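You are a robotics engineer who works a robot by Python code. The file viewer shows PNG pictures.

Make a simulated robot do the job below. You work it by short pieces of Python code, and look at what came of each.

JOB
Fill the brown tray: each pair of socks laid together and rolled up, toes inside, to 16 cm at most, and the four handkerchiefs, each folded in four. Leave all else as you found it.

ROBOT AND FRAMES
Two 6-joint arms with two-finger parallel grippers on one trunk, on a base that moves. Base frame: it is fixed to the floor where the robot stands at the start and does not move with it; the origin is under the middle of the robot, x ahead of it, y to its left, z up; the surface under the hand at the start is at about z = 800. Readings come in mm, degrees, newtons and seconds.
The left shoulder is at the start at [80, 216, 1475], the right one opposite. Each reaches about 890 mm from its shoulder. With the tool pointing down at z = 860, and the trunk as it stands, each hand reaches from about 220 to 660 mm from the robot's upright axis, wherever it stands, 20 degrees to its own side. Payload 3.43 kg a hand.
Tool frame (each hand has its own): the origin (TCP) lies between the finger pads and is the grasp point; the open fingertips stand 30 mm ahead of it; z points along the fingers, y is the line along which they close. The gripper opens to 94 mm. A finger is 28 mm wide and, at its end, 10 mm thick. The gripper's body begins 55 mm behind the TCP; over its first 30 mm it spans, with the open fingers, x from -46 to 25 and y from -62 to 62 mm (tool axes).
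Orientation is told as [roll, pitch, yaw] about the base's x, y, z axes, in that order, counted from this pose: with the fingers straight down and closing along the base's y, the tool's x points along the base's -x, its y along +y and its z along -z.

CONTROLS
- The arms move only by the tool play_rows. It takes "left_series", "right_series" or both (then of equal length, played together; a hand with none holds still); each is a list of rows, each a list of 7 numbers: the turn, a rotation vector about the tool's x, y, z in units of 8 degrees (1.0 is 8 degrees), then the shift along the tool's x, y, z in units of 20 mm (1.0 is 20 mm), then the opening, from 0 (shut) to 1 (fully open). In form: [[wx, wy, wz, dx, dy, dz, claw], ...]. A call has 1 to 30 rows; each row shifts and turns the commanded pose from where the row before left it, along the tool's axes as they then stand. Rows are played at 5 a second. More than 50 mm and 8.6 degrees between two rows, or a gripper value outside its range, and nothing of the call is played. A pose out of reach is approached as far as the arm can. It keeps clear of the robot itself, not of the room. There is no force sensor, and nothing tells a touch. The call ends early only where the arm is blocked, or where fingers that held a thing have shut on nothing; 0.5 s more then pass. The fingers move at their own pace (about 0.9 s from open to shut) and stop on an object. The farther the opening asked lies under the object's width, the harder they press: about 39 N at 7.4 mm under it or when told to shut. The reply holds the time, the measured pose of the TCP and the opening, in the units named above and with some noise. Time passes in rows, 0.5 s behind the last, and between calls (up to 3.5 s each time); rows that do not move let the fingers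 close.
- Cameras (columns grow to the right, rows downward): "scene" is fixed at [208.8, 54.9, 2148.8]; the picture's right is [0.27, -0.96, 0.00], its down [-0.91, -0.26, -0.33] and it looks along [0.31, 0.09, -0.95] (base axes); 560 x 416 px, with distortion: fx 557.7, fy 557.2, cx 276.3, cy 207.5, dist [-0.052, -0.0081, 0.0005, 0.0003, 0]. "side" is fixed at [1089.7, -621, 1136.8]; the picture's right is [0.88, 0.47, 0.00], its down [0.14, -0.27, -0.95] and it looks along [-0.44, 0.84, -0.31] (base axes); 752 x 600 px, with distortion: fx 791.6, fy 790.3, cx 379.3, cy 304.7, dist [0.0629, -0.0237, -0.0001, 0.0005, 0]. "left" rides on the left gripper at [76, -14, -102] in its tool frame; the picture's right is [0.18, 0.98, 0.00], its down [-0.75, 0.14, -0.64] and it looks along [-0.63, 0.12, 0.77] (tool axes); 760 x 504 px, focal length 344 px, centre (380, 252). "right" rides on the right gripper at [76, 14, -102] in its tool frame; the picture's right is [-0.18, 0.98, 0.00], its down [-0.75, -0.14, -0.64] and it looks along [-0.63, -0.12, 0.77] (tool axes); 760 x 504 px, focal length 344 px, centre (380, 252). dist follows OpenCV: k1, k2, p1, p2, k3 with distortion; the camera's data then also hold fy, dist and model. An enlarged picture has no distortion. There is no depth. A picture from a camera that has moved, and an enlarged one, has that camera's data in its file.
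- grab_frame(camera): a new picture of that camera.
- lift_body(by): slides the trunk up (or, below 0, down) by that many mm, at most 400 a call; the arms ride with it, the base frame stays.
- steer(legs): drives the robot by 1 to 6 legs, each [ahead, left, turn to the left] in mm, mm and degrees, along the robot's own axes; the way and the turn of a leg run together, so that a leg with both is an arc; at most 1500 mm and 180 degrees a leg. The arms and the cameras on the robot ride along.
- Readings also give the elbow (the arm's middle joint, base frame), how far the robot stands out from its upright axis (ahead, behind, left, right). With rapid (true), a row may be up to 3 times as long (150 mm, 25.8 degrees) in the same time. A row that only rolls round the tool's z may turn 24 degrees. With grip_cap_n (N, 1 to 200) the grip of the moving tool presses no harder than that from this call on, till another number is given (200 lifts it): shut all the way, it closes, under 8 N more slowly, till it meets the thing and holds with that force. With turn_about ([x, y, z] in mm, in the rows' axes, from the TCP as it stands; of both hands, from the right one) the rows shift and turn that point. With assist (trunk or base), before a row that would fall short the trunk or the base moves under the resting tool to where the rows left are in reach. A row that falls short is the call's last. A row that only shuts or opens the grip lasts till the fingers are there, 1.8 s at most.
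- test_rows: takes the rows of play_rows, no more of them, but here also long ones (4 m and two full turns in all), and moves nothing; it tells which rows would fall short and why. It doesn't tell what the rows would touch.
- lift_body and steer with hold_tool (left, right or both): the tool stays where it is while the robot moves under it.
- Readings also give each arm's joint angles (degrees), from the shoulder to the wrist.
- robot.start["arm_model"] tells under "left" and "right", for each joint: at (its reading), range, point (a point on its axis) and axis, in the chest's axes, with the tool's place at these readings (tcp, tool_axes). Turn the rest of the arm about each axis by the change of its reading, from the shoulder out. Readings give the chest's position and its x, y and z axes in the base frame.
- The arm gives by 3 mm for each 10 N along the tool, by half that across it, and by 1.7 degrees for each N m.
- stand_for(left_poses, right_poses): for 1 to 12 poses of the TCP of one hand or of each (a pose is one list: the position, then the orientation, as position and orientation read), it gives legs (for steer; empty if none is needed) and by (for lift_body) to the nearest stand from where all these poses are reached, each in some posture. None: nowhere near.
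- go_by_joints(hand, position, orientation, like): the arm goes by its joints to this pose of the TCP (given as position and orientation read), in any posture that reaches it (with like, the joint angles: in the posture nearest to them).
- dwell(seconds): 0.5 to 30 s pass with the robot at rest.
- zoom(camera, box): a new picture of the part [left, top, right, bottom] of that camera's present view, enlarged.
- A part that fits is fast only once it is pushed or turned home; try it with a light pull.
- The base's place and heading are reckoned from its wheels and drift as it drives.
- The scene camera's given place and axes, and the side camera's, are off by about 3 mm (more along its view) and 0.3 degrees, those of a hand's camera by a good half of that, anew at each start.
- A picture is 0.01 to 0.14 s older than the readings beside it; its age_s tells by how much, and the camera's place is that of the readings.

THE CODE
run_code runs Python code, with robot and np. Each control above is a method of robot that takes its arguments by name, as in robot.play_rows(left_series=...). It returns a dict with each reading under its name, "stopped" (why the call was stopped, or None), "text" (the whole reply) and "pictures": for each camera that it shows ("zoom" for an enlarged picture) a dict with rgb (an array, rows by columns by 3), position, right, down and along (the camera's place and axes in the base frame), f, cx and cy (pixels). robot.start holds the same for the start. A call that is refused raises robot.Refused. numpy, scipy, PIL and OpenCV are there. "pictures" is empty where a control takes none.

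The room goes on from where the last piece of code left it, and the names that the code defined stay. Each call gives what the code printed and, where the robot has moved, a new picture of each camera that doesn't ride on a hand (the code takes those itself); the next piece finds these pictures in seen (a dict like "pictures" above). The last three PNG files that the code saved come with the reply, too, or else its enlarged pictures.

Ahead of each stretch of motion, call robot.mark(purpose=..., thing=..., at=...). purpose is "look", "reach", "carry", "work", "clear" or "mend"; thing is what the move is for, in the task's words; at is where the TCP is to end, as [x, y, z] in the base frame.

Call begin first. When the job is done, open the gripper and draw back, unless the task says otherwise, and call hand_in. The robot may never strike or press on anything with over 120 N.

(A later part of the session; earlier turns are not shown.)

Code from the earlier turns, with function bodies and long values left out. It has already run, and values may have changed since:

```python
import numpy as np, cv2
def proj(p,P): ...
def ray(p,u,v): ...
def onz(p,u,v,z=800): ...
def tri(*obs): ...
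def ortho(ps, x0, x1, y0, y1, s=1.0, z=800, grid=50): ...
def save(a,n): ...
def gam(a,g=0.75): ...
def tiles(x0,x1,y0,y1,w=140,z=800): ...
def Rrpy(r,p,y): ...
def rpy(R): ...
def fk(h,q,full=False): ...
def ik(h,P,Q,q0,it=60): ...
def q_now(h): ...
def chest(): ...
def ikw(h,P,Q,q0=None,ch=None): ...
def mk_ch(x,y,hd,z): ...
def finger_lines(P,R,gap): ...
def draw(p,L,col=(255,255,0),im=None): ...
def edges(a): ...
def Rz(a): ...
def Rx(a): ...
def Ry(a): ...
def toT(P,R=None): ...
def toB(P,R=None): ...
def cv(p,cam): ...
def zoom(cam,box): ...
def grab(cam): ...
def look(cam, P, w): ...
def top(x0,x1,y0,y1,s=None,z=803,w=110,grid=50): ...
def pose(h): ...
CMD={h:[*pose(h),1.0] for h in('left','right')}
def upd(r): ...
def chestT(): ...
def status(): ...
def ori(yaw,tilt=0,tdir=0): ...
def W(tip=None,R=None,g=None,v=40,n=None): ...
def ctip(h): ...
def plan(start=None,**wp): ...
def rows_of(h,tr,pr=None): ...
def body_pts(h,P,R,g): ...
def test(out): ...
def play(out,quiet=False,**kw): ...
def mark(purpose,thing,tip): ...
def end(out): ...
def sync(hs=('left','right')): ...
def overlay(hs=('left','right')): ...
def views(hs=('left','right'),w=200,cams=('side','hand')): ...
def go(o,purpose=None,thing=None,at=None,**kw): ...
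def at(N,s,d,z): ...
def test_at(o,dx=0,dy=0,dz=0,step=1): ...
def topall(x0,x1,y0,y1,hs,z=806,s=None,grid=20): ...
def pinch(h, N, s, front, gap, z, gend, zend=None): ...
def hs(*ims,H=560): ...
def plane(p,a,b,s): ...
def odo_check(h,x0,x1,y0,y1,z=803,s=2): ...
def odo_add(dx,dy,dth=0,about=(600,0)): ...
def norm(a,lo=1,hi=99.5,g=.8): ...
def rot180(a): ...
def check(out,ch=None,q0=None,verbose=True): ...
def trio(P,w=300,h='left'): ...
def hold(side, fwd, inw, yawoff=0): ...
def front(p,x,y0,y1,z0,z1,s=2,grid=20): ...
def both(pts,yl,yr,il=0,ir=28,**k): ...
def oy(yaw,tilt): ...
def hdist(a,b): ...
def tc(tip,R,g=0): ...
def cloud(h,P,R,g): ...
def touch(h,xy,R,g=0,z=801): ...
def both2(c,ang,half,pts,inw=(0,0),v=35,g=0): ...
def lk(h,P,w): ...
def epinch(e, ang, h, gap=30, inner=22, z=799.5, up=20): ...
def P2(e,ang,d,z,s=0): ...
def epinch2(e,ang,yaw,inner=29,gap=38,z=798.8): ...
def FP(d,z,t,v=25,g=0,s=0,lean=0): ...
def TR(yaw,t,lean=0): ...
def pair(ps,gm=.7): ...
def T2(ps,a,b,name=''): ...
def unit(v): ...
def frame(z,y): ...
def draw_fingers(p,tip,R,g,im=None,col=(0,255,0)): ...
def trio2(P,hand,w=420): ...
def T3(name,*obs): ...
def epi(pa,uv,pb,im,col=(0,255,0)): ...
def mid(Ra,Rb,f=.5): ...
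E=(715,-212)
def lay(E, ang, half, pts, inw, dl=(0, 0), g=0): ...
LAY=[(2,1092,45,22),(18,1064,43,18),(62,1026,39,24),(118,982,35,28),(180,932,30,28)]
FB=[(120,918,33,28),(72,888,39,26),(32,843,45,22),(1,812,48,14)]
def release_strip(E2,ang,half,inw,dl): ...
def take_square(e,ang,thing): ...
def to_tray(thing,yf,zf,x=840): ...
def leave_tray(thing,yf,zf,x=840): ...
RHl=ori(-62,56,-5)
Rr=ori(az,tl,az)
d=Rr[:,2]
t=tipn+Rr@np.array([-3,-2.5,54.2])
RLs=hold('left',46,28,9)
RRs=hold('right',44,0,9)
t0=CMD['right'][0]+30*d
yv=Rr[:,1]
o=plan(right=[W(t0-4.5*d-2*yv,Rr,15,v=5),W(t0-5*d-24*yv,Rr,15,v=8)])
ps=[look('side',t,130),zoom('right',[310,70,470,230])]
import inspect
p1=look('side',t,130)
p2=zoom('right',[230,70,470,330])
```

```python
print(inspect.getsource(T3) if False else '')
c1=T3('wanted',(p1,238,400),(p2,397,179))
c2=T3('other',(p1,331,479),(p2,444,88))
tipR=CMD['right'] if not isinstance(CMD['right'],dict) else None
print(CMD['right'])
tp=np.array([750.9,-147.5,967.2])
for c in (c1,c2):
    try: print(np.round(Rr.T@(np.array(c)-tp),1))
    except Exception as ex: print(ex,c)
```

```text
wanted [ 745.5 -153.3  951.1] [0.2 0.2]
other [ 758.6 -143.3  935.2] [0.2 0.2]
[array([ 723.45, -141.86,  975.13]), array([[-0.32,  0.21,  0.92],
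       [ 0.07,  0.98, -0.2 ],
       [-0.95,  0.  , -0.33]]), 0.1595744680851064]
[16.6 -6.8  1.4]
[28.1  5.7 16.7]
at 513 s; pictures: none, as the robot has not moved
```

```python
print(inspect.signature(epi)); 
def totool(c): return np.round(Rr.T@(np.array(c)-tp),1)
def match(pa,ua,va,pb,poly):
    # best point on a polyline in pb for pixel in pa
    best=None
    poly=np.array(poly,float)
    for i in range(len(poly)-1):
        for s_ in np.linspace(0,1,40):
            q=poly[i]*(1-s_)+poly[i+1]*s_
            o1,d1=ray(pa,ua,va); o2,d2=ray(pb,q[0],q[1])
            n=np.cross(d1,d2); dist=abs((o2-o1)@n)/np.linalg.norm(n)
            if best is None or dist<best[0]:
                A=np.array([d1,-d2]).T; s2=np.linalg.lstsq(A,o2-o1,rcond=None)[0]
                best=(dist,o1+d1*s2[0],q)
    return best
edgeR=[(397,179),(400,215),(410,265),(425,325),(440,362),(455,385)]
for uv in [(250,342),(265,285),(278,235),(292,170),(305,120),(325,10)]:
    b=match(p1,*uv,p2,edgeR); print(uv,round(b[0],2),np.round(b[1],1),totool(b[1]),np.round(b[2]))
botR=[(397,179),(415,157),(435,143),(451,135)]
for uv in [(260,408),(290,420),(330,428),(370,433)]:
    b=match(p1,*uv,p2,botR); print('bot',uv,round(b[0],2),np.round(b[1],1),totool(b[1]),np.round(b[2]))
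botO=[(444,88),(450,77),(470,67),(560,37),(640,0)]
for uv in [(360,493),(400,503),(445,508)]:
    b=match(p1,*uv,p2,botO); print('other bot',uv,round(b[0],2),np.round(b[1],1),totool(b[1]),np.round(b[2]))
p3=look('left',np.array([755,-148,960]),200); p4=look('scene',np.array([755,-148,960]),200); p5=zoom('right',[320,80,440,260])
```

```text
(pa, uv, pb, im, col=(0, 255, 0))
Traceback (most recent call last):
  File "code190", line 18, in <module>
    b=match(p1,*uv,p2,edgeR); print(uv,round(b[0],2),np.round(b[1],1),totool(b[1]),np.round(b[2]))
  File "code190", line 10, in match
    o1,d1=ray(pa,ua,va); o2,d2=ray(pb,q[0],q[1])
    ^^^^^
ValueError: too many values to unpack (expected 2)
at 513 s; pictures: none, as the robot has not moved
```

```python
print(ray(p1,238,400), p1.keys(), p1['position'])
```

```text
[-0.35  0.9  -0.27] dict_keys(['position', 'right', 'down', 'along', 'f', 'cx', 'cy', 'age_s', 'rgb', 'cam']) [ 985.94 -775.25 1135.8 ]
at 513 s; pictures: none, as the robot has not moved
```

```python
def match(pa,ua,va,pb,poly):
    best=None
    poly=np.array(poly,float)
    o1=np.array(pa['position']); o2=np.array(pb['position']); d1=ray(pa,ua,va)
    for i in range(len(poly)-1):
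        for s_ in np.linspace(0,1,40):
            q=poly[i]*(1-s_)+poly[i+1]*s_
            d2=ray(pb,q[0],q[1])
            n=np.cross(d1,d2); dist=abs((o2-o1)@n)/np.linalg.norm(n)
            if best is None or dist<best[0]:
                A=np.array([d1,-d2]).T; s2=np.linalg.lstsq(A,o2-o1,rcond=None)[0]
                best=(dist,o1+d1*s2[0],q)
    return best
for uv in [(250,342),(265,285),(278,235),(292,170),(305,120),(325,10)]:
    b=match(p1,*uv,p2,edgeR); print(uv,round(b[0],2),np.round(b[1],1),totool(b[1]),np.round(b[2]))
botR=[(397,179),(415,157),(435,143),(451,135)]
for uv in [(260,408),(290,420),(330,428),(370,433)]:
    b=match(p1,*uv,p2,botR); print('bot',uv,round(b[0],2),np.round(b[1],1),totool(b[1]),np.round(b[2]))
botO=[(444,88),(450,77),(470,67),(560,37),(640,0)]
for uv in [(360,493),(400,503),(445,508)]:
    b=match(p1,*uv,p2,botO); print('other bot',uv,round(b[0],2),np.round(b[1],1),totool(b[1]),np.round(b[2]))
p3=look('left',np.array([755,-148,960]),200); p4=look('scene',np.array([755,-148,960]),200); p5=zoom('right',[310,80,440,260])
```

```text
(250, 342) 0.13 [ 748.6 -155.3  961.8] [ 5.3 -8.1  1.1] [402. 227.]
(265, 285) 0.15 [ 751.7 -156.4  972.1] [-5.5 -8.5  0.9] [410. 267.]
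(278, 235) 0.17 [ 754.3 -157.   981. ] [-14.8  -8.5   0.5] [419. 300.]
(292, 170) 0.04 [ 756.8 -156.8  992.1] [-26.   -7.8  -0.8] [430. 338.]
(305, 120) 0.08 [ 758.7 -155.8 1000.4] [-34.4  -6.4  -1.9] [442. 365.]
(325, 10) 10.0 [ 762.2 -155.5 1018.7] [-52.8  -5.5  -4.7] [455. 385.]
bot (260, 408) 0.01 [ 748.9 -151.8  949.4] [17.2 -4.6  4.8] [407. 167.]
bot (290, 420) 0.0 [ 753.  -148.1  946.7] [18.7 -0.2  8.7] [426. 149.]
bot (330, 428) 0.17 [ 760.2 -148.   945.9] [17.1  1.4 15.6] [435. 143.]
bot (370, 433) 0.11 [ 768.2 -150.4  946.5] [13.9  0.7 23.3] [435. 143.]
other bot (360, 493) 0.0 [ 764.  -143.6  933.6] [27.9  6.5 22.3] [448.  80.]
other bot (400, 503) 0.0 [ 770.9 -142.7  932.2] [27.1  8.9 29. ] [459.  73.]
other bot (445, 508) 0.0 [ 781.1 -149.1  934.2] [21.5  4.7 39. ] [445.  85.]
at 513 s; pictures: 1237_zoom.png, 1238_zoom.png, 1239_zoom.png
```

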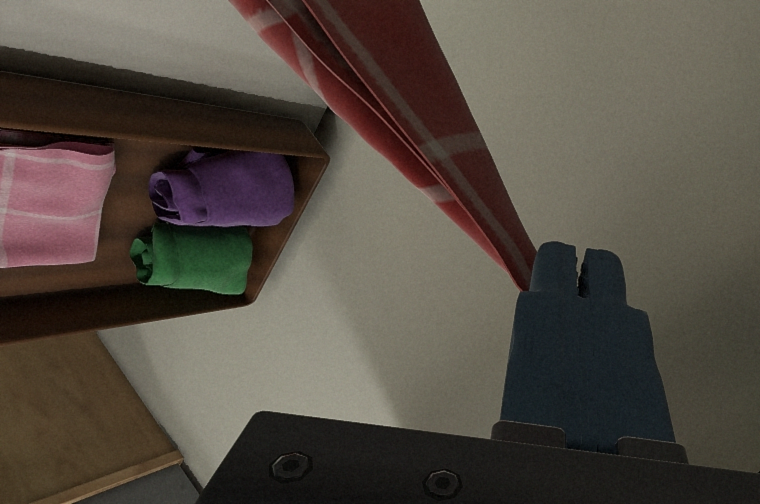

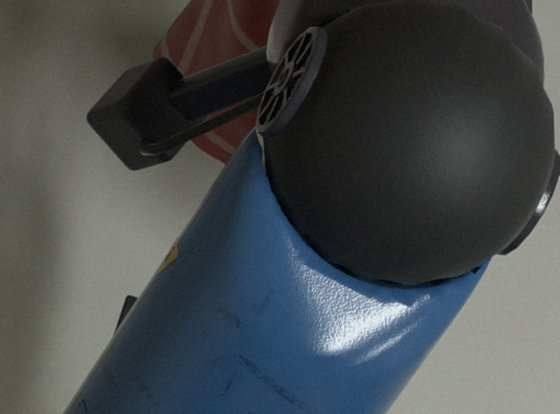

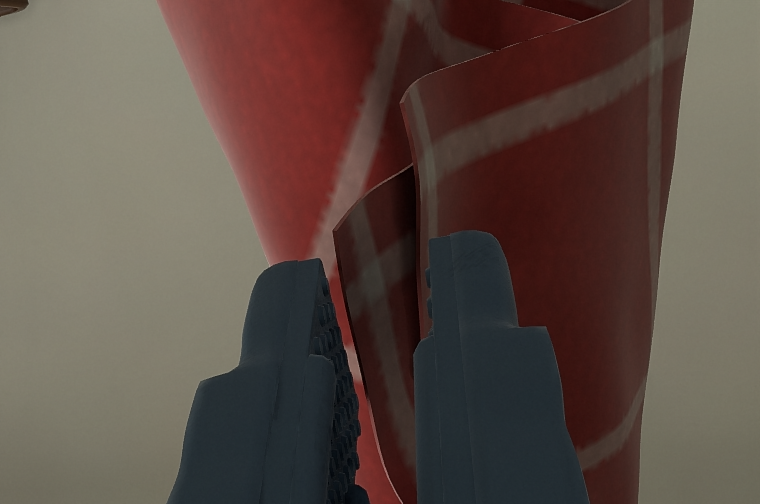

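```python
tp=np.array([751.0,-147.9,965.3])
tnew=tp+Rr@np.array([4.0,-5.0,11.0])
o=plan(right=[W(tnew,Rr,25,n=3),W(tnew,Rr,25,n=3)])
r=go(o,'reach','red handkerchief')
status()
p1=look('side',tnew,130); p2=zoom('right',[270,70,470,270])
```

```text
right 6 rows; ikerr 0.0 [] qmin [-47.   2.  79. -73. -57.  88.] qmax [-46.   2.  80. -73. -56.  88.] maxdq 1.0 {}
left tip [ 800.8 -139.6 1209.2] rpy [ 51.  -26.5 -74.8] gap 1.7 err [-0.1  0.2  0.3] 0.4 q [-31.5  13.5 122.6 -22.3 -84.1 -38.8]
right tip [ 759.3 -154.   959.5] rpy [  0.1 -71.1 -12.6] gap 24.8 err [0.4 0.9 1.5] 0.5 q [-46.    1.9  79.2 -73.2 -57.   88.5]
chest [ 213.7 -145.  1482.2] t 513.9 stopped None out [600.0, 390.0, 370.0, 380.0]
left tip [ 800.8 -139.6 1209.2] rpy [ 51.  -26.5 -74.8] gap 1.7 err [-0.1  0.2  0.3] 0.4 q [-31.5  13.5 122.6 -22.3 -84.1 -38.8]
right tip [ 759.3 -154.   959.5] rpy [  0.1 -71.1 -12.6] gap 24.8 err [0.4 0.9 1.5] 0.5 q [-46.    1.9  79.2 -73.2 -57.   88.5]
chest [ 213.7 -145.  1482.2] t 513.9 stopped None out [600.0, 390.0, 370.0, 380.0]
at 514 s; pictures: scene, side, 1242_zoom.png, 1243_zoom.png
```

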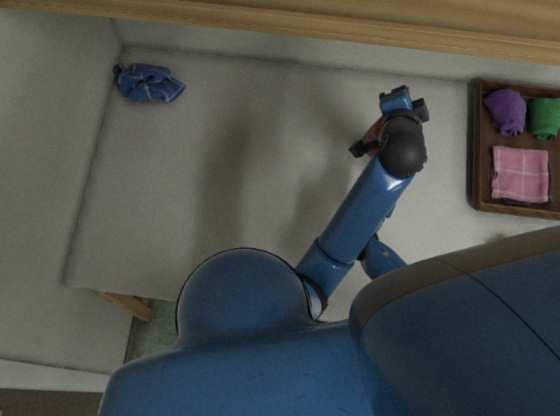

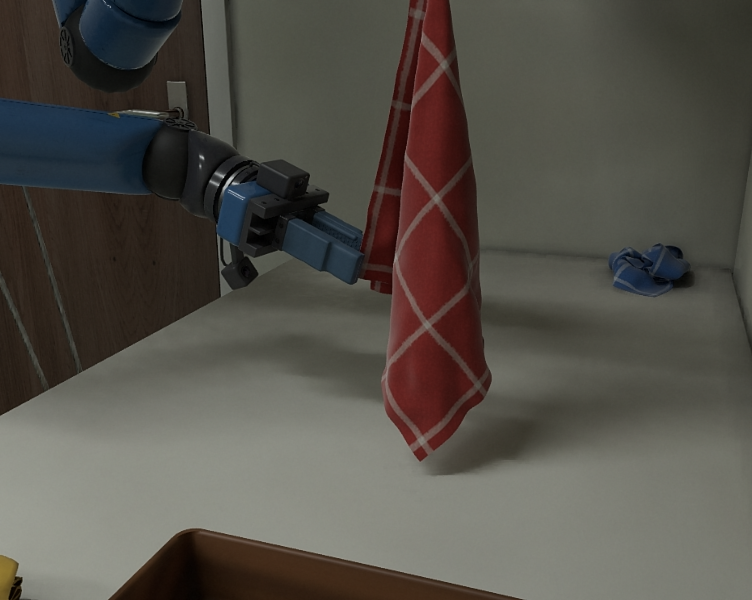

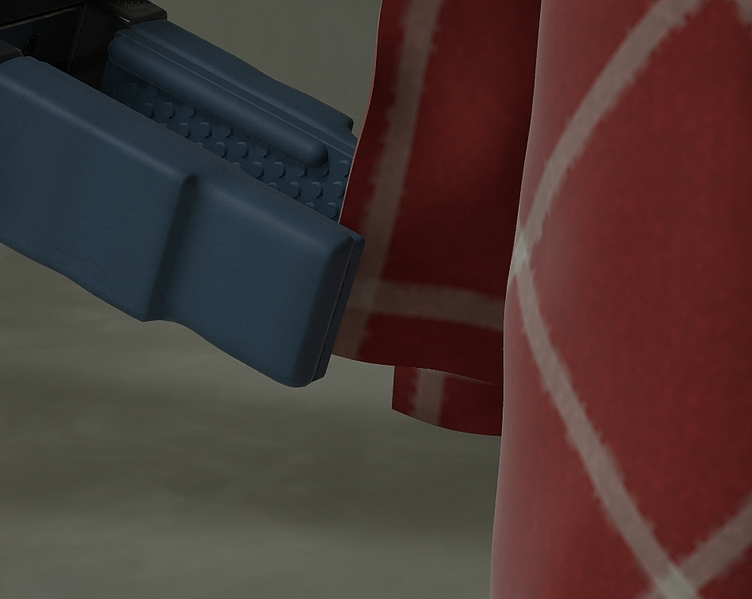

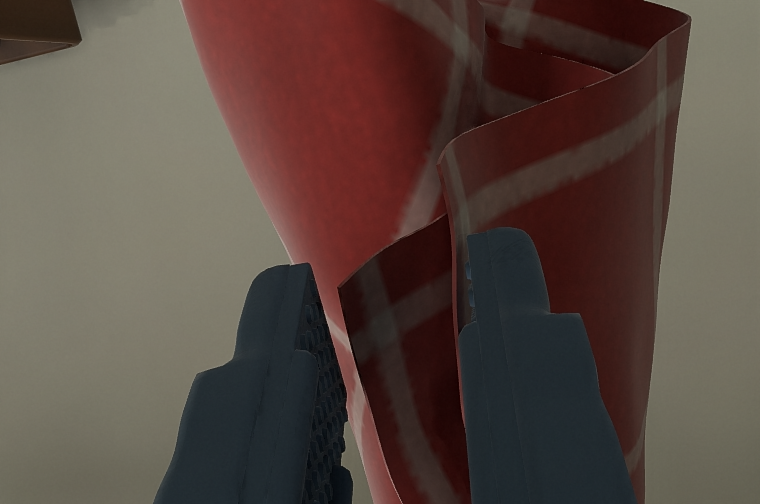

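```python
tp=np.array([759.3,-154.0,959.5])
c2=T3('other',(p1,392,408),(p2,438,163)); print(totool(c2))
edgeR=[(338,288),(345,330),(360,400),(380,460),(400,503)]
for uv in [(341,222),(352,160),(368,100)]:
    b=match(p1,*uv,p2,edgeR); print(uv,round(b[0],2),np.round(b[1],1),totool(b[1]),np.round(b[2]))
o2=np.array(p2['position'])
for uv in [(438,163),(450,230),(455,300),(460,380),(465,430)]:
    d2=ray(p2,*uv)
    print(uv,[tuple(totool(o2+d2*((z_-(o2-tp)@Rr[:,2])/(d2@Rr[:,2])))) for z_ in (2,6,10)])
for uv in [(310,265),(468,236)]:
    d2=ray(p2,*uv); print('finger',uv,totool(o2+d2*((0-(o2-tp)@Rr[:,2])/(d2@Rr[:,2]))))
```

```text
other [ 757.6 -144.5  935.7] [0. 0.]
[23.7  9.   4.3]
(341, 222) 0.08 [ 755.9 -165.   974.2] [-13.6 -11.4  -5.8] [362. 405.]
(352, 160) 0.04 [ 757.8 -164.4  985. ] [-24.3 -10.5  -7.7] [378. 455.]
(368, 100) 0.05 [ 760.3 -163.2  995.3] [-34.7  -8.8  -8.9] [398. 499.]
(438, 163) [(np.float64(24.5), np.float64(9.1), np.float64(2.0)), (np.float64(23.0), np.float64(8.9), np.float64(6.0)), (np.float64(21.4), np.float64(8.7), np.float64(10.0))]
(450, 230) [(np.float64(13.1), np.float64(9.2), np.float64(2.0)), (np.float64(11.2), np.float64(9.0), np.float64(6.0)), (np.float64(9.3), np.float64(8.8), np.float64(10.0))]
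(455, 300) [(np.float64(-0.0), np.float64(8.0), np.float64(2.0)), (np.float64(-2.3), np.float64(7.8), np.float64(6.0)), (np.float64(-4.6), np.float64(7.6), np.float64(10.0))]
(460, 380) [(np.float64(-17.0), np.float64(6.4), np.float64(2.0)), (np.float64(-19.8), np.float64(6.1), np.float64(6.0)), (np.float64(-22.6), np.float64(5.8), np.float64(10.0))]
(465, 430) [(np.float64(-29.0), np.float64(5.6), np.float64(2.0)), (np.float64(-32.1), np.float64(5.3), np.float64(6.0)), (np.float64(-35.3), np.float64(5.0), np.float64(10.0))]
finger (310, 265) [ 12.1 -14.8  -0. ]
finger (468, 236) [12.4 12.   0. ]
at 514 s; pictures: none, as the robot has not moved
```

```python
d2=ray(p2,338,288); cw=o2+d2*((-6.5-(o2-tp)@Rr[:,2])/(d2@Rr[:,2])); cw=cw+1.4*Rr[:,1]; print(cw,totool(cw))
R2=ori(22,73,22)
tnew=cw-R2@np.array([10.5,-3.0,-11.0]); print(tnew,totool(tnew))
o=plan(right=[W(tnew,R2,22,n=6),W(tnew,R2,22,n=3)])
```

```text
[ 748.19 -160.32  951.71] [10.5 -8.5 -6.5]
[ 759.66 -152.44  958.53] [0.9 1.6 0.3]
at 514 s; pictures: none, as the robot has not moved
```

```python
r=go(o,'reach','red handkerchief')
p1=look('side',tnew,130); p2=zoom('right',[270,70,470,270])
```

```text
right 9 rows; ikerr 0.0 [] qmin [-44.  -9.  82. -73. -49.  27.] qmax [-26.  -1.  89. -26.  -8.  86.] maxdq 35.0 {'table': 97}
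left tip [ 800.7 -139.6 1209.3] rpy [ 51.  -26.5 -74.8] gap 1.7 err [-0.2  0.2  0.4] 0.4 q [-31.5  13.5 122.6 -22.3 -84.1 -38.8]
right tip [ 759.7 -151.7  959.6] rpy [  0.3 -73.2  21.3] gap 21.4 err [-0.   0.9  1. ] 0.5 q [-26.5  -8.8  88.9 -31.8  -8.2  32.9]
chest [ 213.6 -145.  1482.2] t 516.0 stopped None out [600.0, 390.0, 370.0, 380.0]
at 516 s; pictures: scene, side, 1247_zoom.png, 1248_zoom.png
```

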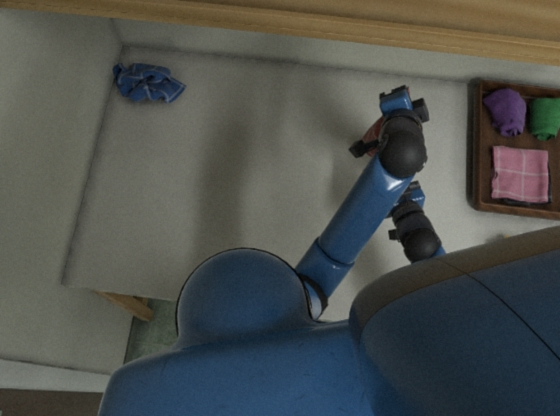

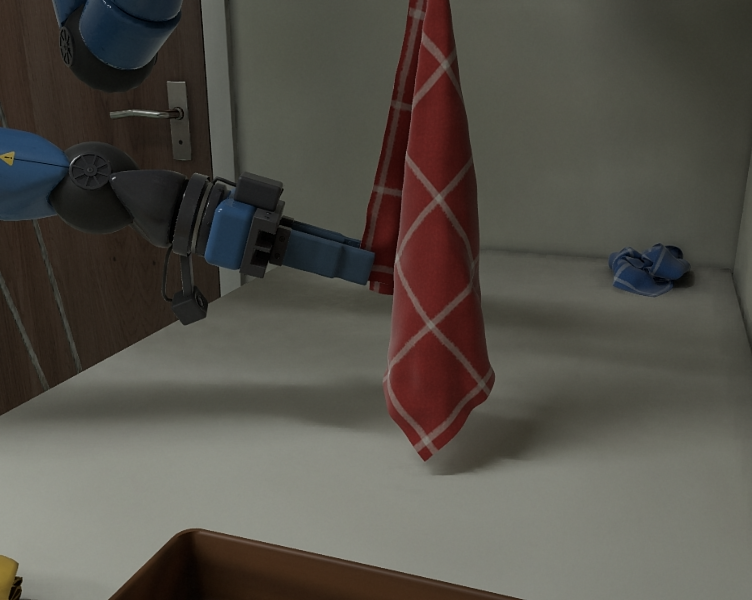

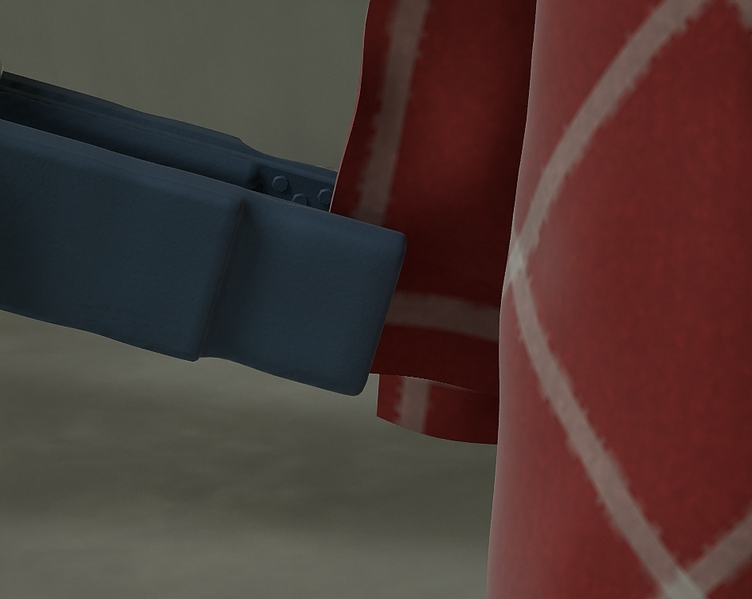

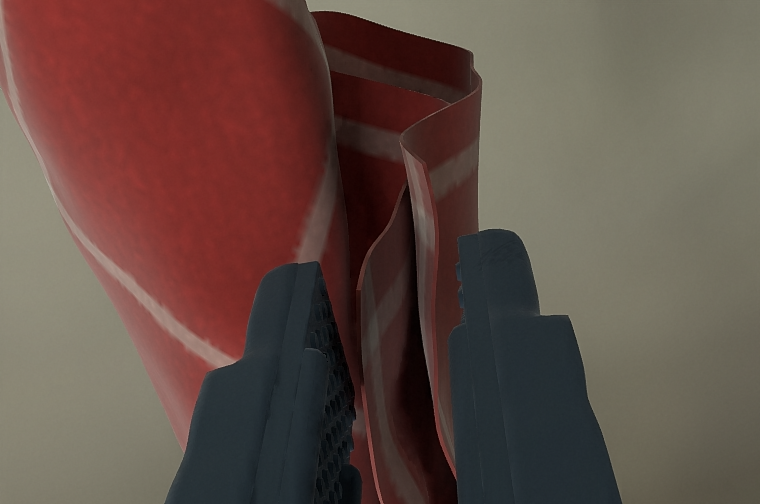

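```python
Rr=R2; tp=np.array([759.7,-151.7,959.6])
c2=T3('other',(p1,377,416),(p2,426,165)); print(totool(c2))
edgeR=[(358,288),(360,340),(362,385),(370,450),(382,503)]
for uv in [(331,210),(341,165),(355,110)]:
    b=match(p1,*uv,p2,edgeR); print(uv,round(b[0],2),np.round(b[1],1),totool(b[1]),np.round(b[2]))
o2=np.array(p2['position'])
for uv in [(426,165),(437,230),(438,300),(437,380),(443,440),(456,480)]:
    d2=ray(p2,*uv)
    print(uv,[list(map(float,totool(o2+d2*((z_-(o2-tp)@Rr[:,2])/(d2@Rr[:,2]))))) for z_ in (-2,2,6)])
print(proj(p1,c2))
```

```text
other [ 757.  -145.6  935.7] [0.3 0.3]
[22.9  6.7  6.7]
(331, 210) 0.03 [ 755.7 -164.5  977.1] [-14.2 -10.4 -13.2] [368. 430.]
(341, 165) 0.09 [ 757.5 -164.4  985. ] [-22.3 -10.9 -13.9] [374. 468.]
(355, 110) 0.97 [ 759.8 -163.6  994.5] [-32.1 -11.1 -14.3] [382. 503.]
(426, 165) [[26.0, 7.2, -2.0], [24.4, 7.0, 2.0], [22.9, 6.8, 6.0]]
(437, 230) [[15.2, 7.1, -2.0], [13.3, 6.9, 2.0], [11.4, 6.7, 6.0]]
(438, 300) [[2.5, 5.2, -2.0], [0.3, 4.9, 2.0], [-2.0, 4.6, 6.0]]
(437, 380) [[-13.8, 2.3, -2.0], [-16.6, 1.9, 2.0], [-19.3, 1.5, 6.0]]
(443, 440) [[-27.9, 1.1, -2.0], [-31.1, 0.7, 2.0], [-34.3, 0.3, 6.0]]
(456, 480) [[-38.6, 2.0, -2.0], [-42.1, 1.6, 2.0], [-45.7, 1.3, 6.0]]
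(array([376.93, 414.1 ]), np.float64(698.9656448578553))
at 516 s; pictures: none, as the robot has not moved
```

```python
Ro=ori(-12,71,-12); tpo=np.array([759.3,-154.0,959.5])
for uv in [(426,165),(437,230),(438,300),(437,380),(443,440)]:
    d2=ray(p2,*uv)
    out=[]
    for z_ in (-2,2,6,10):
        P=o2+d2*((z_-(o2-tp)@Rr[:,2])/(d2@Rr[:,2]))
        q=Ro.T@(P-tpo)
        yo=np.interp(q[0],[-31,-18,-1,12,24],[5.5,6.3,7.9,9.1,9.0])
        out.append((z_,round(float(totool(P)[0]),1),round(float(q[1]-yo),1)))
    print(uv,out)
```

```text
(426, 165) [(-2, 26.0, -6.0), (2, 24.4, -3.8), (6, 22.9, -1.6), (10, 21.3, 0.6)]
(437, 230) [(-2, 15.2, -4.4), (2, 13.3, -2.1), (6, 11.4, 0.1), (10, 9.5, 2.5)]
(438, 300) [(-2, 2.5, -3.1), (2, 0.3, -0.7), (6, -2.0, 1.8), (10, -4.3, 4.3)]
(437, 380) [(-2, -13.8, -1.3), (2, -16.6, 1.2), (6, -19.3, 3.7), (10, -22.1, 6.2)]
(443, 440) [(-2, -27.9, 1.0), (2, -31.1, 3.5), (6, -34.3, 5.9), (10, -37.5, 8.2)]
at 516 s; pictures: none, as the robot has not moved
```

```python
tp0=tnew.copy()
ta=tp0+Rr@np.array([1.0,-3.0,-4.0]); tb=tp0+Rr@np.array([1.0,-17.0,-4.0])
o=plan(right=[W(ta,Rr,22,n=1),W(tb,Rr,13,n=3),W(tb,Rr,13,n=2)])
r=go(o,'reach','red handkerchief')
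p1=look('side',tb,130); p2=zoom('right',[290,90,470,270])
```

```text
right 6 rows; ikerr 0.0 [] qmin [-25. -10.  89. -23.  -8.   2.] qmax [-23.  -9.  90.  -2.  -7.  24.] maxdq 9.0 {'table': 97}
left tip [ 800.6 -139.7 1209.3] rpy [ 51.  -26.5 -74.8] gap 1.7 err [-0.3  0.1  0.4] 0.4 q [-31.5  13.5 122.6 -22.3 -84.1 -38.8]
right tip [ 762.1 -169.8  960.1] rpy [  0.4 -73.2  21.2] gap 12.5 err [-0.2  0.1  1.3] 0.5 q [-23.   -9.6  89.8  -8.   -7.1   8.3]
chest [ 213.5 -145.  1482.2] t 517.3 stopped None out [600.0, 390.0, 370.0, 380.0]
at 517 s; pictures: scene, side, 1252_zoom.png, 1253_zoom.png
```

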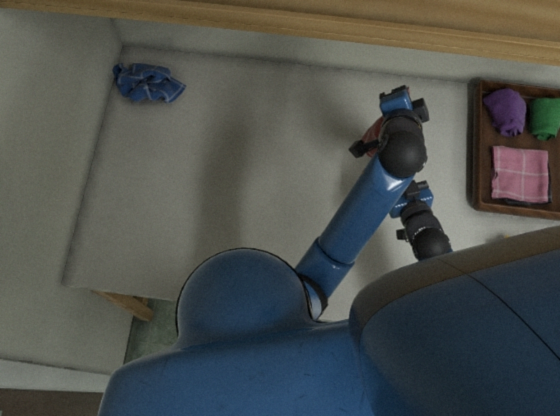

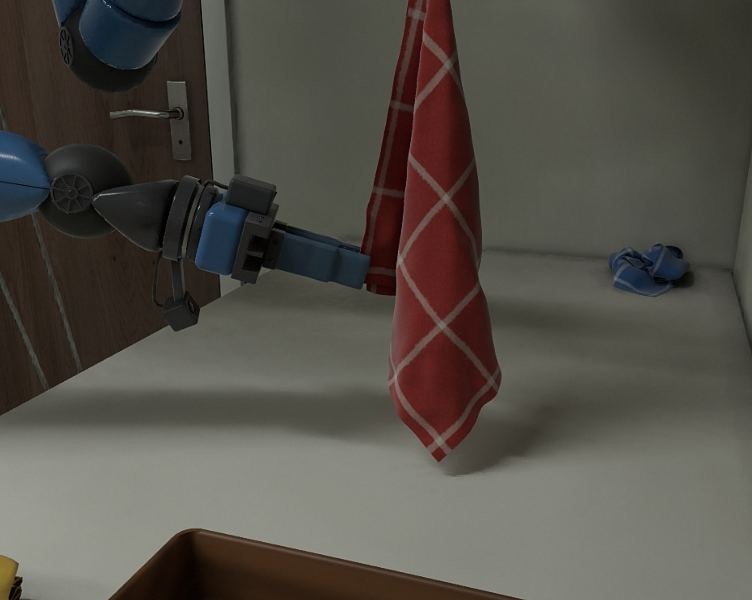

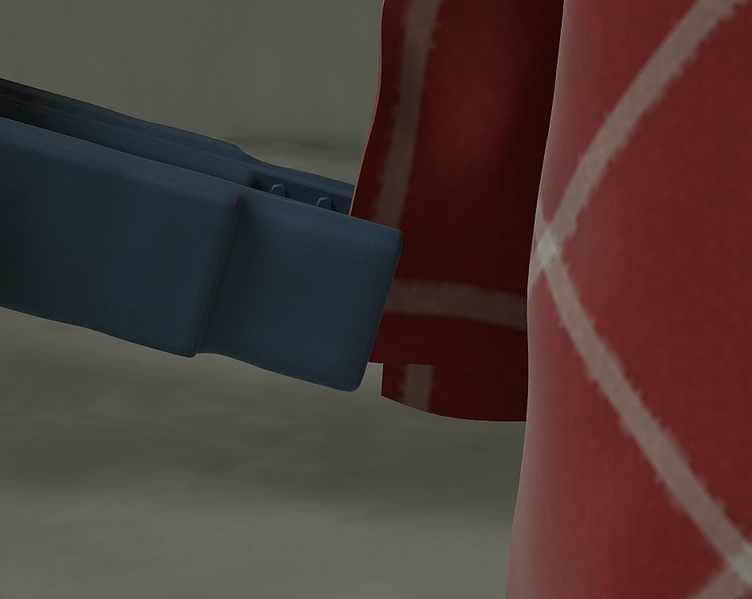

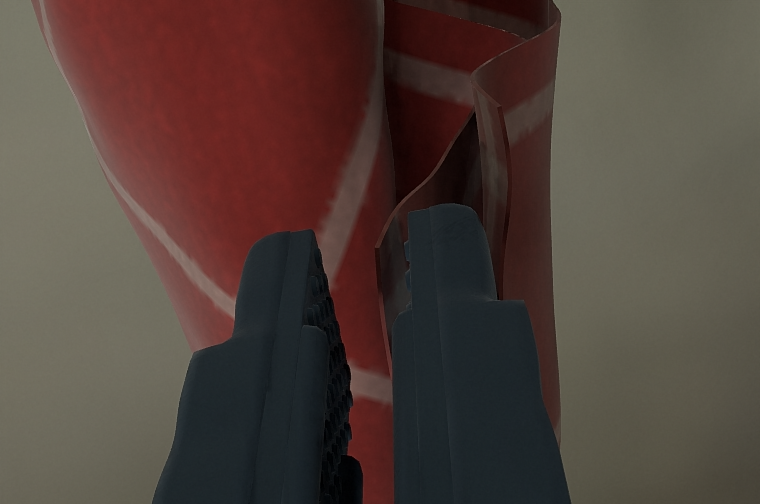

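```python
tp=np.array([762.1,-169.8,960.1])
c2=T3('other',(p1,381,395),(p2,501,107)); print(totool(c2))
edgeR=[(376,248),(381,300),(390,370),(400,420),(410,480)]
for uv in [(351,214),(361,170)]:
    b=match(p1,*uv,p2,edgeR); print(uv,round(b[0],2),np.round(b[1],1),totool(b[1]),np.round(b[2]))
o2=np.array(p2['position'])
for uv in [(376,248),(501,107),(510,190),(503,290)]:
    d2=ray(p2,*uv)
    print(uv,[list(map(float,totool(o2+d2*((z_-(o2-tp)@Rr[:,2])/(d2@Rr[:,2]))))) for z_ in (-6,2,6)])
```

```text
other [ 755.5 -149.5  935.9] [0.3 0.3]
[22.7 21.3  8.5]
(351, 214) 0.03 [ 758.6 -172.4  974.9] [-12.9  -1.1  -8.4] [394. 389.]
(361, 170) 0.11 [ 760.3 -171.9  982.7] [-20.9  -1.3  -8.9] [402. 431.]
(376, 248) [[10.9, 0.6, -6.0], [6.7, -0.3, 2.0], [4.6, -0.7, 6.0]]
(501, 107) [[28.0, 20.7, -6.0], [24.9, 21.1, 2.0], [23.4, 21.2, 6.0]]
(510, 190) [[16.2, 20.6, -6.0], [12.4, 21.0, 2.0], [10.4, 21.2, 6.0]]
(503, 290) [[0.5, 18.0, -6.0], [-4.3, 18.2, 2.0], [-6.7, 18.3, 6.0]]
at 517 s; pictures: none, as the robot has not moved
```

```python
tcn=tb+Rr@np.array([0.0,-0.5,4.5])
o=plan(right=[W(tcn,Rr,13,n=2),W(tcn,Rr,0,n=2),W(tcn,Rr,0,n=3)])
r=go(o,'reach','red handkerchief')
p1=look('side',tcn,130); p2=zoom('right',[290,90,470,270])
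```

```text
right 7 rows; ikerr 0.0 [] qmin [-23.  -9.  89.  -2.  -7.   1.] qmax [-23.  -9.  89.  -1.  -7.   2.] maxdq 0.0 {'table': 95}
left tip [ 800.7 -139.6 1209.2] rpy [ 51.  -26.5 -74.8] gap 1.7 err [-0.2  0.2  0.3] 0.4 q [-31.5  13.5 122.6 -22.3 -84.1 -38.8]
right tip [ 767.1 -168.7  959.1] rpy [  0.4 -73.1  21.2] gap 1.7 err [0.6 0.  1.6] 0.4 q [-22.8  -8.8  88.9  -6.6  -7.1   6.9]
chest [ 213.7 -145.  1482.2] t 520.6 stopped None out [600.0, 390.0, 370.0, 380.0]
at 521 s; pictures: scene, side, 1257_zoom.png, 1258_zoom.png
```

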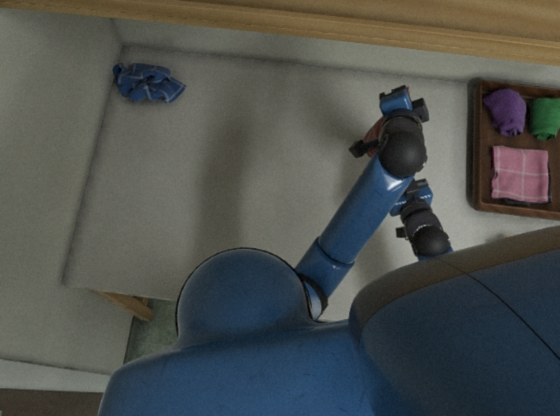

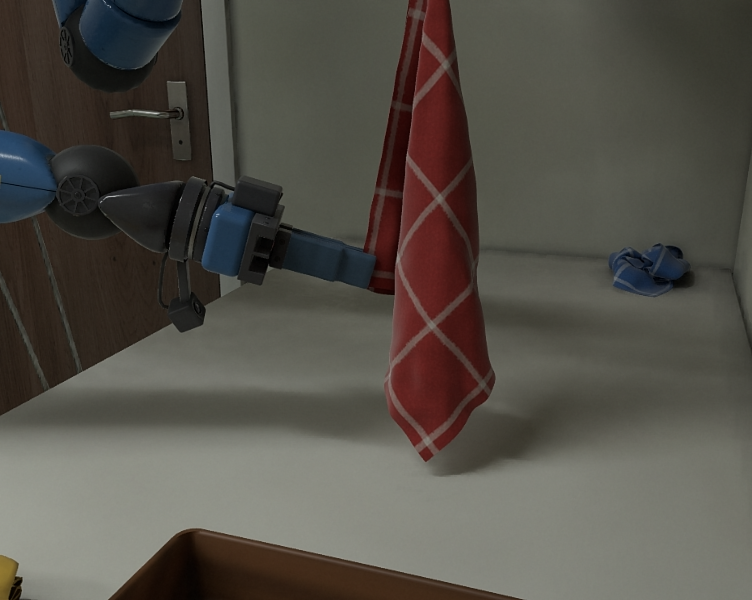

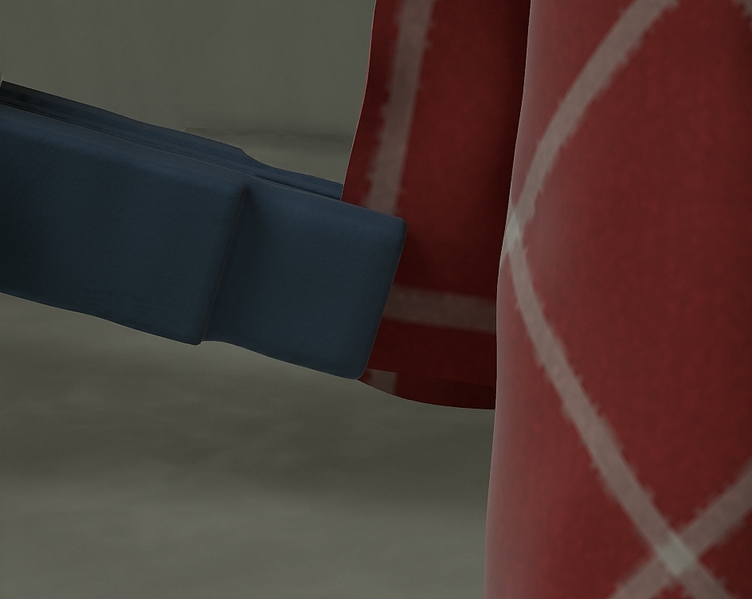

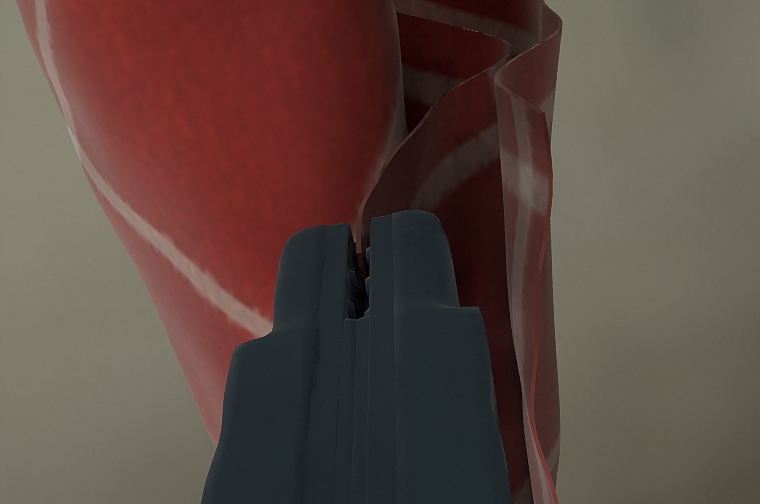

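```python
print(E, P2(E,9,40,1127,131), P2(E,9,40,1123,-131))
print(np.round(RLs,2)); print(np.round(hold('left',46,28,9),2))
TL=P2(E,9,40,1127,131); TRr=P2(E,9,40,1123,-131)
ml=np.array([775,-95,1180.]); mr=np.array([757,-250,1030.])
print(np.linalg.norm(ml-mr))
o=plan(left=[W(ml,mid(RHl,RLs),0,n=7),W(TL,RLs,0,n=7),W(TL,RLs,0,n=2)],right=[W(mr,mid(Rr,RRs),0,n=7),W(TRr,RRs,0,n=7),W(TRr,RRs,0,n=2)])
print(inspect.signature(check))
check(o)
```

```text
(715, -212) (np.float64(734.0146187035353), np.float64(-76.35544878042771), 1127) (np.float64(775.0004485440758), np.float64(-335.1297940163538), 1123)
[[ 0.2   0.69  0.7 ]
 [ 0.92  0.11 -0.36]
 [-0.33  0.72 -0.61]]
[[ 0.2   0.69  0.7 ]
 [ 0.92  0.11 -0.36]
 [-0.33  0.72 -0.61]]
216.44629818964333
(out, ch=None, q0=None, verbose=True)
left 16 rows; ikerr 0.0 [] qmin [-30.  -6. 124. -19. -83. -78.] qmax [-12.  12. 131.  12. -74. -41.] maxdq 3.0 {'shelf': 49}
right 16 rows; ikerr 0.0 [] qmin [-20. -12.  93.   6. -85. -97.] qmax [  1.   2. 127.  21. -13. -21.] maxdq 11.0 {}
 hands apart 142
at 521 s; pictures: none, as the robot has not moved
```

```python
r=go(o,'work','red handkerchief')
robot.dwell(seconds=1.0)
pl=grab('left'); pr=grab('right')
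save(np.hstack([pl['rgb'],pr['rgb']]),'both.png') if False else None
```

```text
left 16 rows; ikerr 0.0 [] qmin [-30.  -6. 124. -19. -83. -78.] qmax [-12.  12. 131.  12. -74. -41.] maxdq 3.0 {'shelf': 49}
right 16 rows; ikerr 0.0 [] qmin [-20. -12.  93.   6. -85. -97.] qmax [  1.   2. 127.  21. -13. -21.] maxdq 11.0 {}
 hands apart 142
left tip [ 733.1  -75.8 1127.7] rpy [  49.3  -18.7 -101.4] gap 1.7 err [-0.9  0.3  0.8] 0.6 q [-12.5  -5.7 131.4  11.3 -74.9 -77.6]
right tip [ 773.3 -334.6 1124.4] rpy [-44.2   0.   98.4] gap 1.7 err [-1.8  0.7  1.3] 0.6 q [ -0.8   2.  127.1   5.6 -85.2 -96.1]
chest [ 213.5 -144.9 1482.2] t 524.0 stopped None out [570.0, 390.0, 370.0, 380.0]
at 526 s; pictures: scene, side
```

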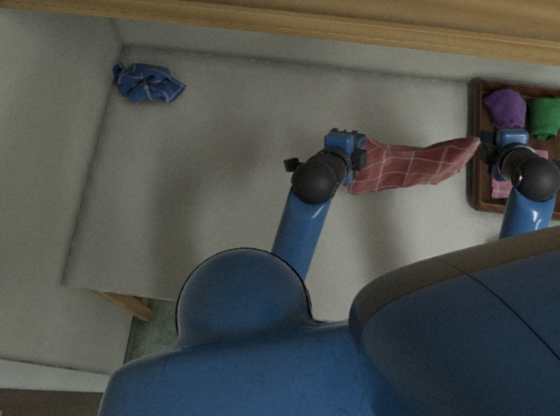

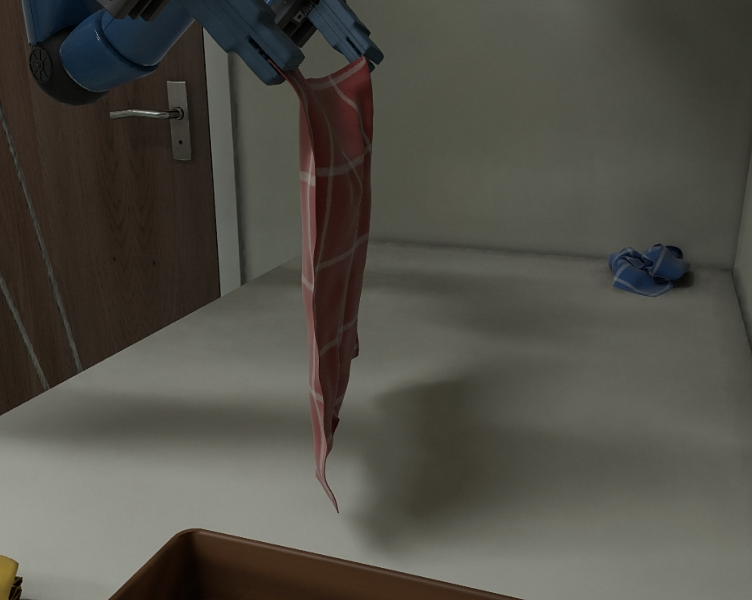

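```python
print(LAY); print(FB)
pa=look('scene',np.array([745,-205,1050.]),420); pb=grab('left'); pc=grab('right')
from PIL import Image
Image.fromarray(gam(pa['rgb'],0.7) if callable(gam) else pa['rgb']).save('a.png')
Image.fromarray(np.hstack([gam(pb['rgb'],0.7),gam(pc['rgb'],0.7)])).save('b.png')
pd=look('side',np.array([755,-205,1110.]),190); Image.fromarray(gam(pd['rgb'],0.7)).save('c.png')
```

```text
[(2, 1092, 45, 22), (18, 1064, 43, 18), (62, 1026, 39, 24), (118, 982, 35, 28), (180, 932, 30, 28)]
[(120, 918, 33, 28), (72, 888, 39, 26), (32, 843, 45, 22), (1, 812, 48, 14)]
at 527 s; pictures: a.png, b.png, c.png
```

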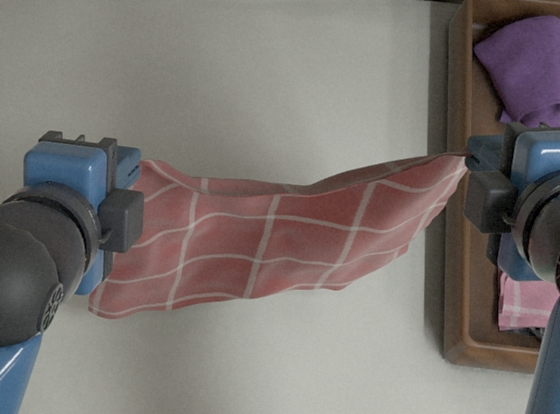

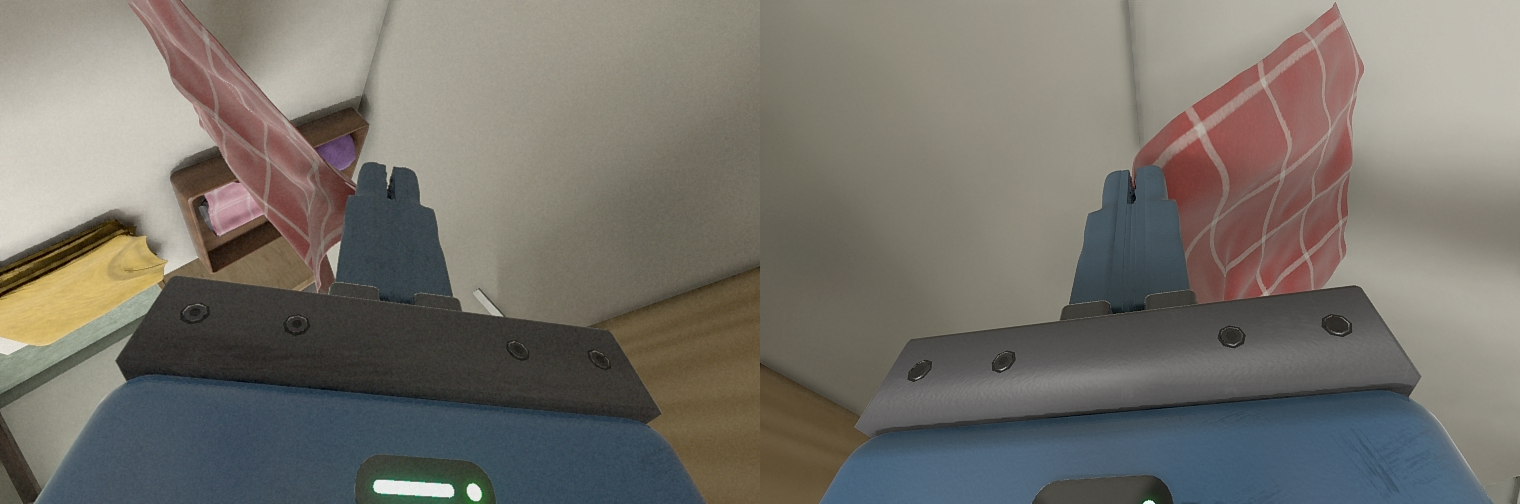

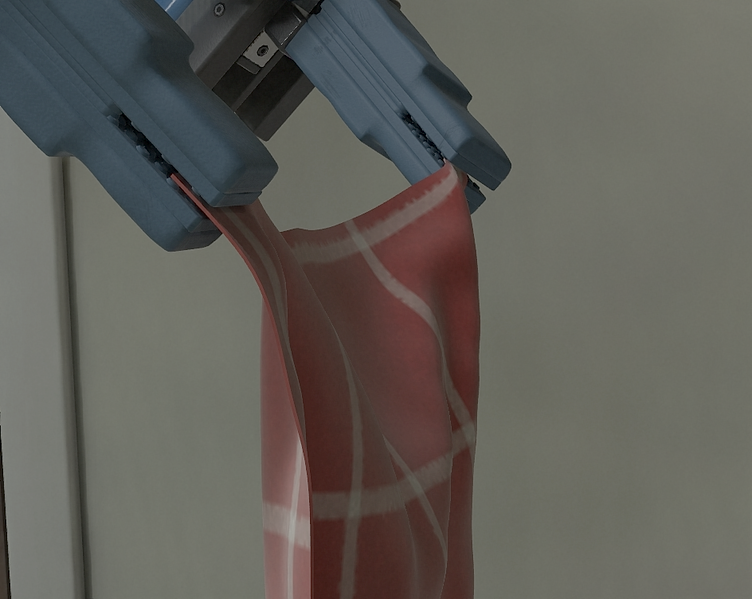

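```python
tl=np.array([733.1,-75.8,1127.7]); tr_=np.array([773.3,-334.6,1124.4])
pa=look('side',tl+np.array([0,-10,-10]),85); pb=look('scene',tl+np.array([5,-15,0]),150); pc=zoom('left',[290,130,440,290])
for n_,p_ in zip('abc',(pa,pb,pc)): Image.fromarray(gam(p_['rgb'],0.65)).save(n_+'.png')
```

```text
at 527 s; pictures: a.png, b.png, c.png
```

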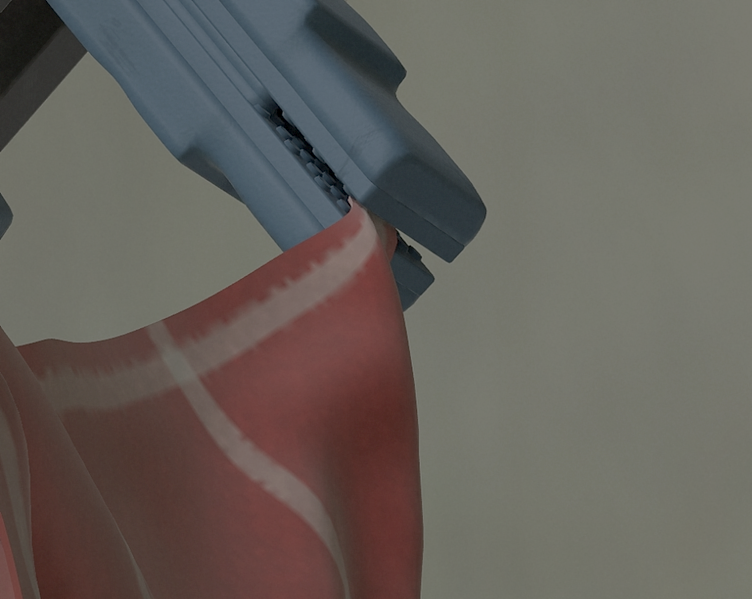

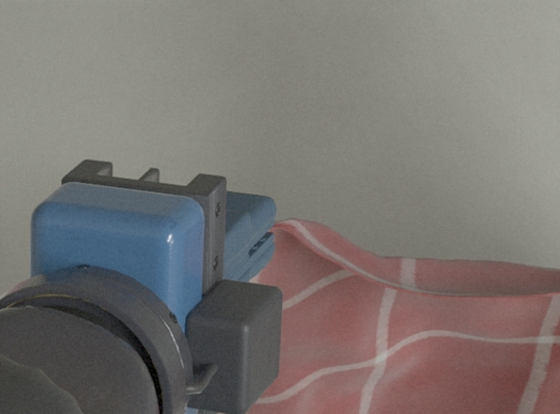

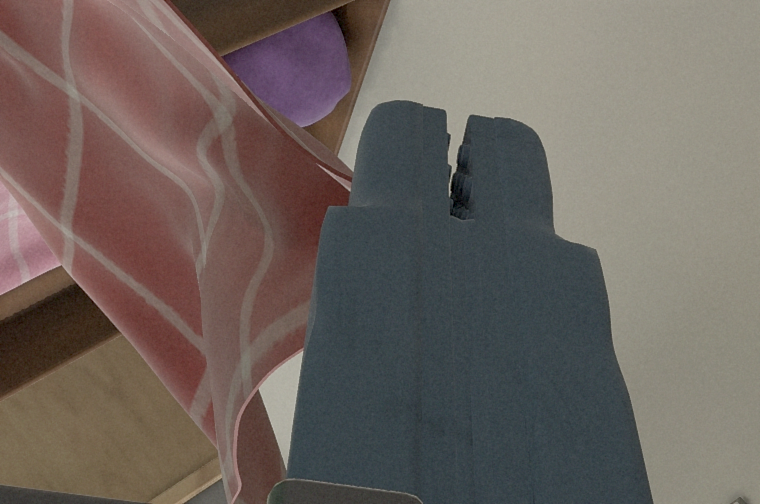

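```python
ps_=look('scene',np.array([745,-205,1060.]),340); pd=look('side',np.array([755,-205,1090.]),190); pe=look('side',np.array([755,-205,965.]),470)
for n_,p_ in zip('abc',(ps_,pd,pe)): Image.fromarray(gam(p_['rgb'],0.65)).save(n_+'.png')
pr=grab('right'); pl=grab('left')
```

```text
at 527 s; pictures: a.png, b.png, c.png
```

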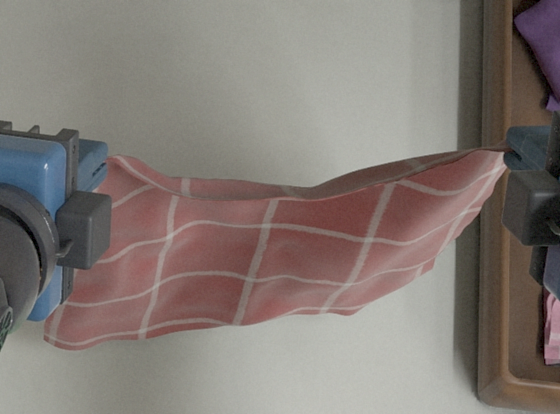

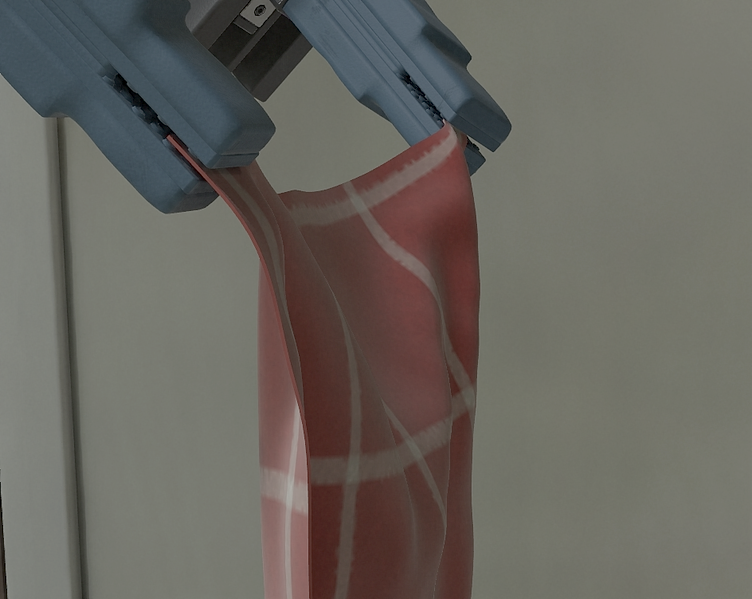

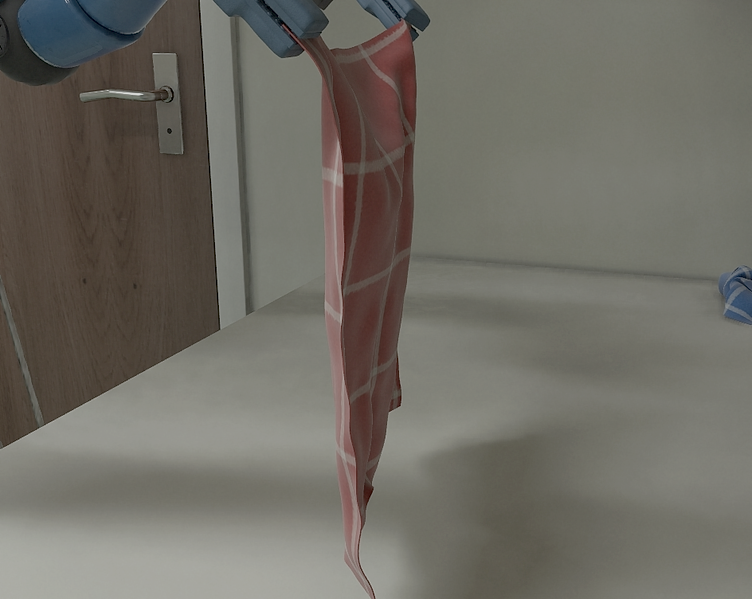

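```python
a0=T3('L entry',(pd,444,122),(ps_,108,158))
a1=T3('stripe1',(pd,347,185),(ps_,177,194))
print(np.linalg.norm(np.array(a1)-a0))
RLm=hold('left',46,28,9)
print('entry in L tool',RLm.T@(np.array(a0)-tl))
polyS=[(108,158),(125,158),(150,182),(177,194),(230,200),(276,198),(330,197),(392,182)]
pts_=[np.array(a0)]
for uv in [(440,130),(420,143),(390,160),(347,185),(315,192),(290,191)]:
    b=match(pd,*uv,ps_,polyS); print(uv,round(b[0],2),np.round(b[1],1),np.round(b[2])); pts_.append(b[1])
for uv,z_ in [((276,198),1105),((392,182),1108),((470,150),1120),((503,150),1128)]:
    print(uv,np.round(onz(ps_,*uv,z_),1))
bl=T3('bottom left',(pe,400,406),(ps_,45,342))
print(np.linalg.norm(np.array(bl)-a0))
```

```text
L entry [ 730.3  -88.7 1131.9] [0.4 0.4]
stripe1 [ 718.9 -133.1 1115.6] [1.7 1.7]
48.64029164649968
entry in L tool [-13.85  -0.36   0.17]
(440, 130) 0.13 [ 732.6  -99.5 1129.5] [126. 159.]
(420, 143) 0.11 [ 728.9 -106.1 1126. ] [136. 168.]
(390, 160) 0.03 [ 723.4 -115.9 1121.5] [151. 182.]
(347, 185) 0.11 [ 720.7 -141.5 1115.3] [192. 196.]
(315, 192) 0.05 [ 721.8 -166.2 1114.2] [234. 200.]
(290, 191) 0.0 [ 725.8 -191.6 1115.3] [277. 198.]
(276, 198) [ 730.7 -193.  1105. ]
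(392, 182) [ 748.5 -260.4 1108. ]
(470, 150) [ 769.2 -302.4 1120. ]
(503, 150) [ 767.3 -319.1 1128. ]
bottom left [724.3 -85.5 845.3] [1.3 1.3]
286.6659466715225
at 527 s; pictures: none, as the robot has not moved
```

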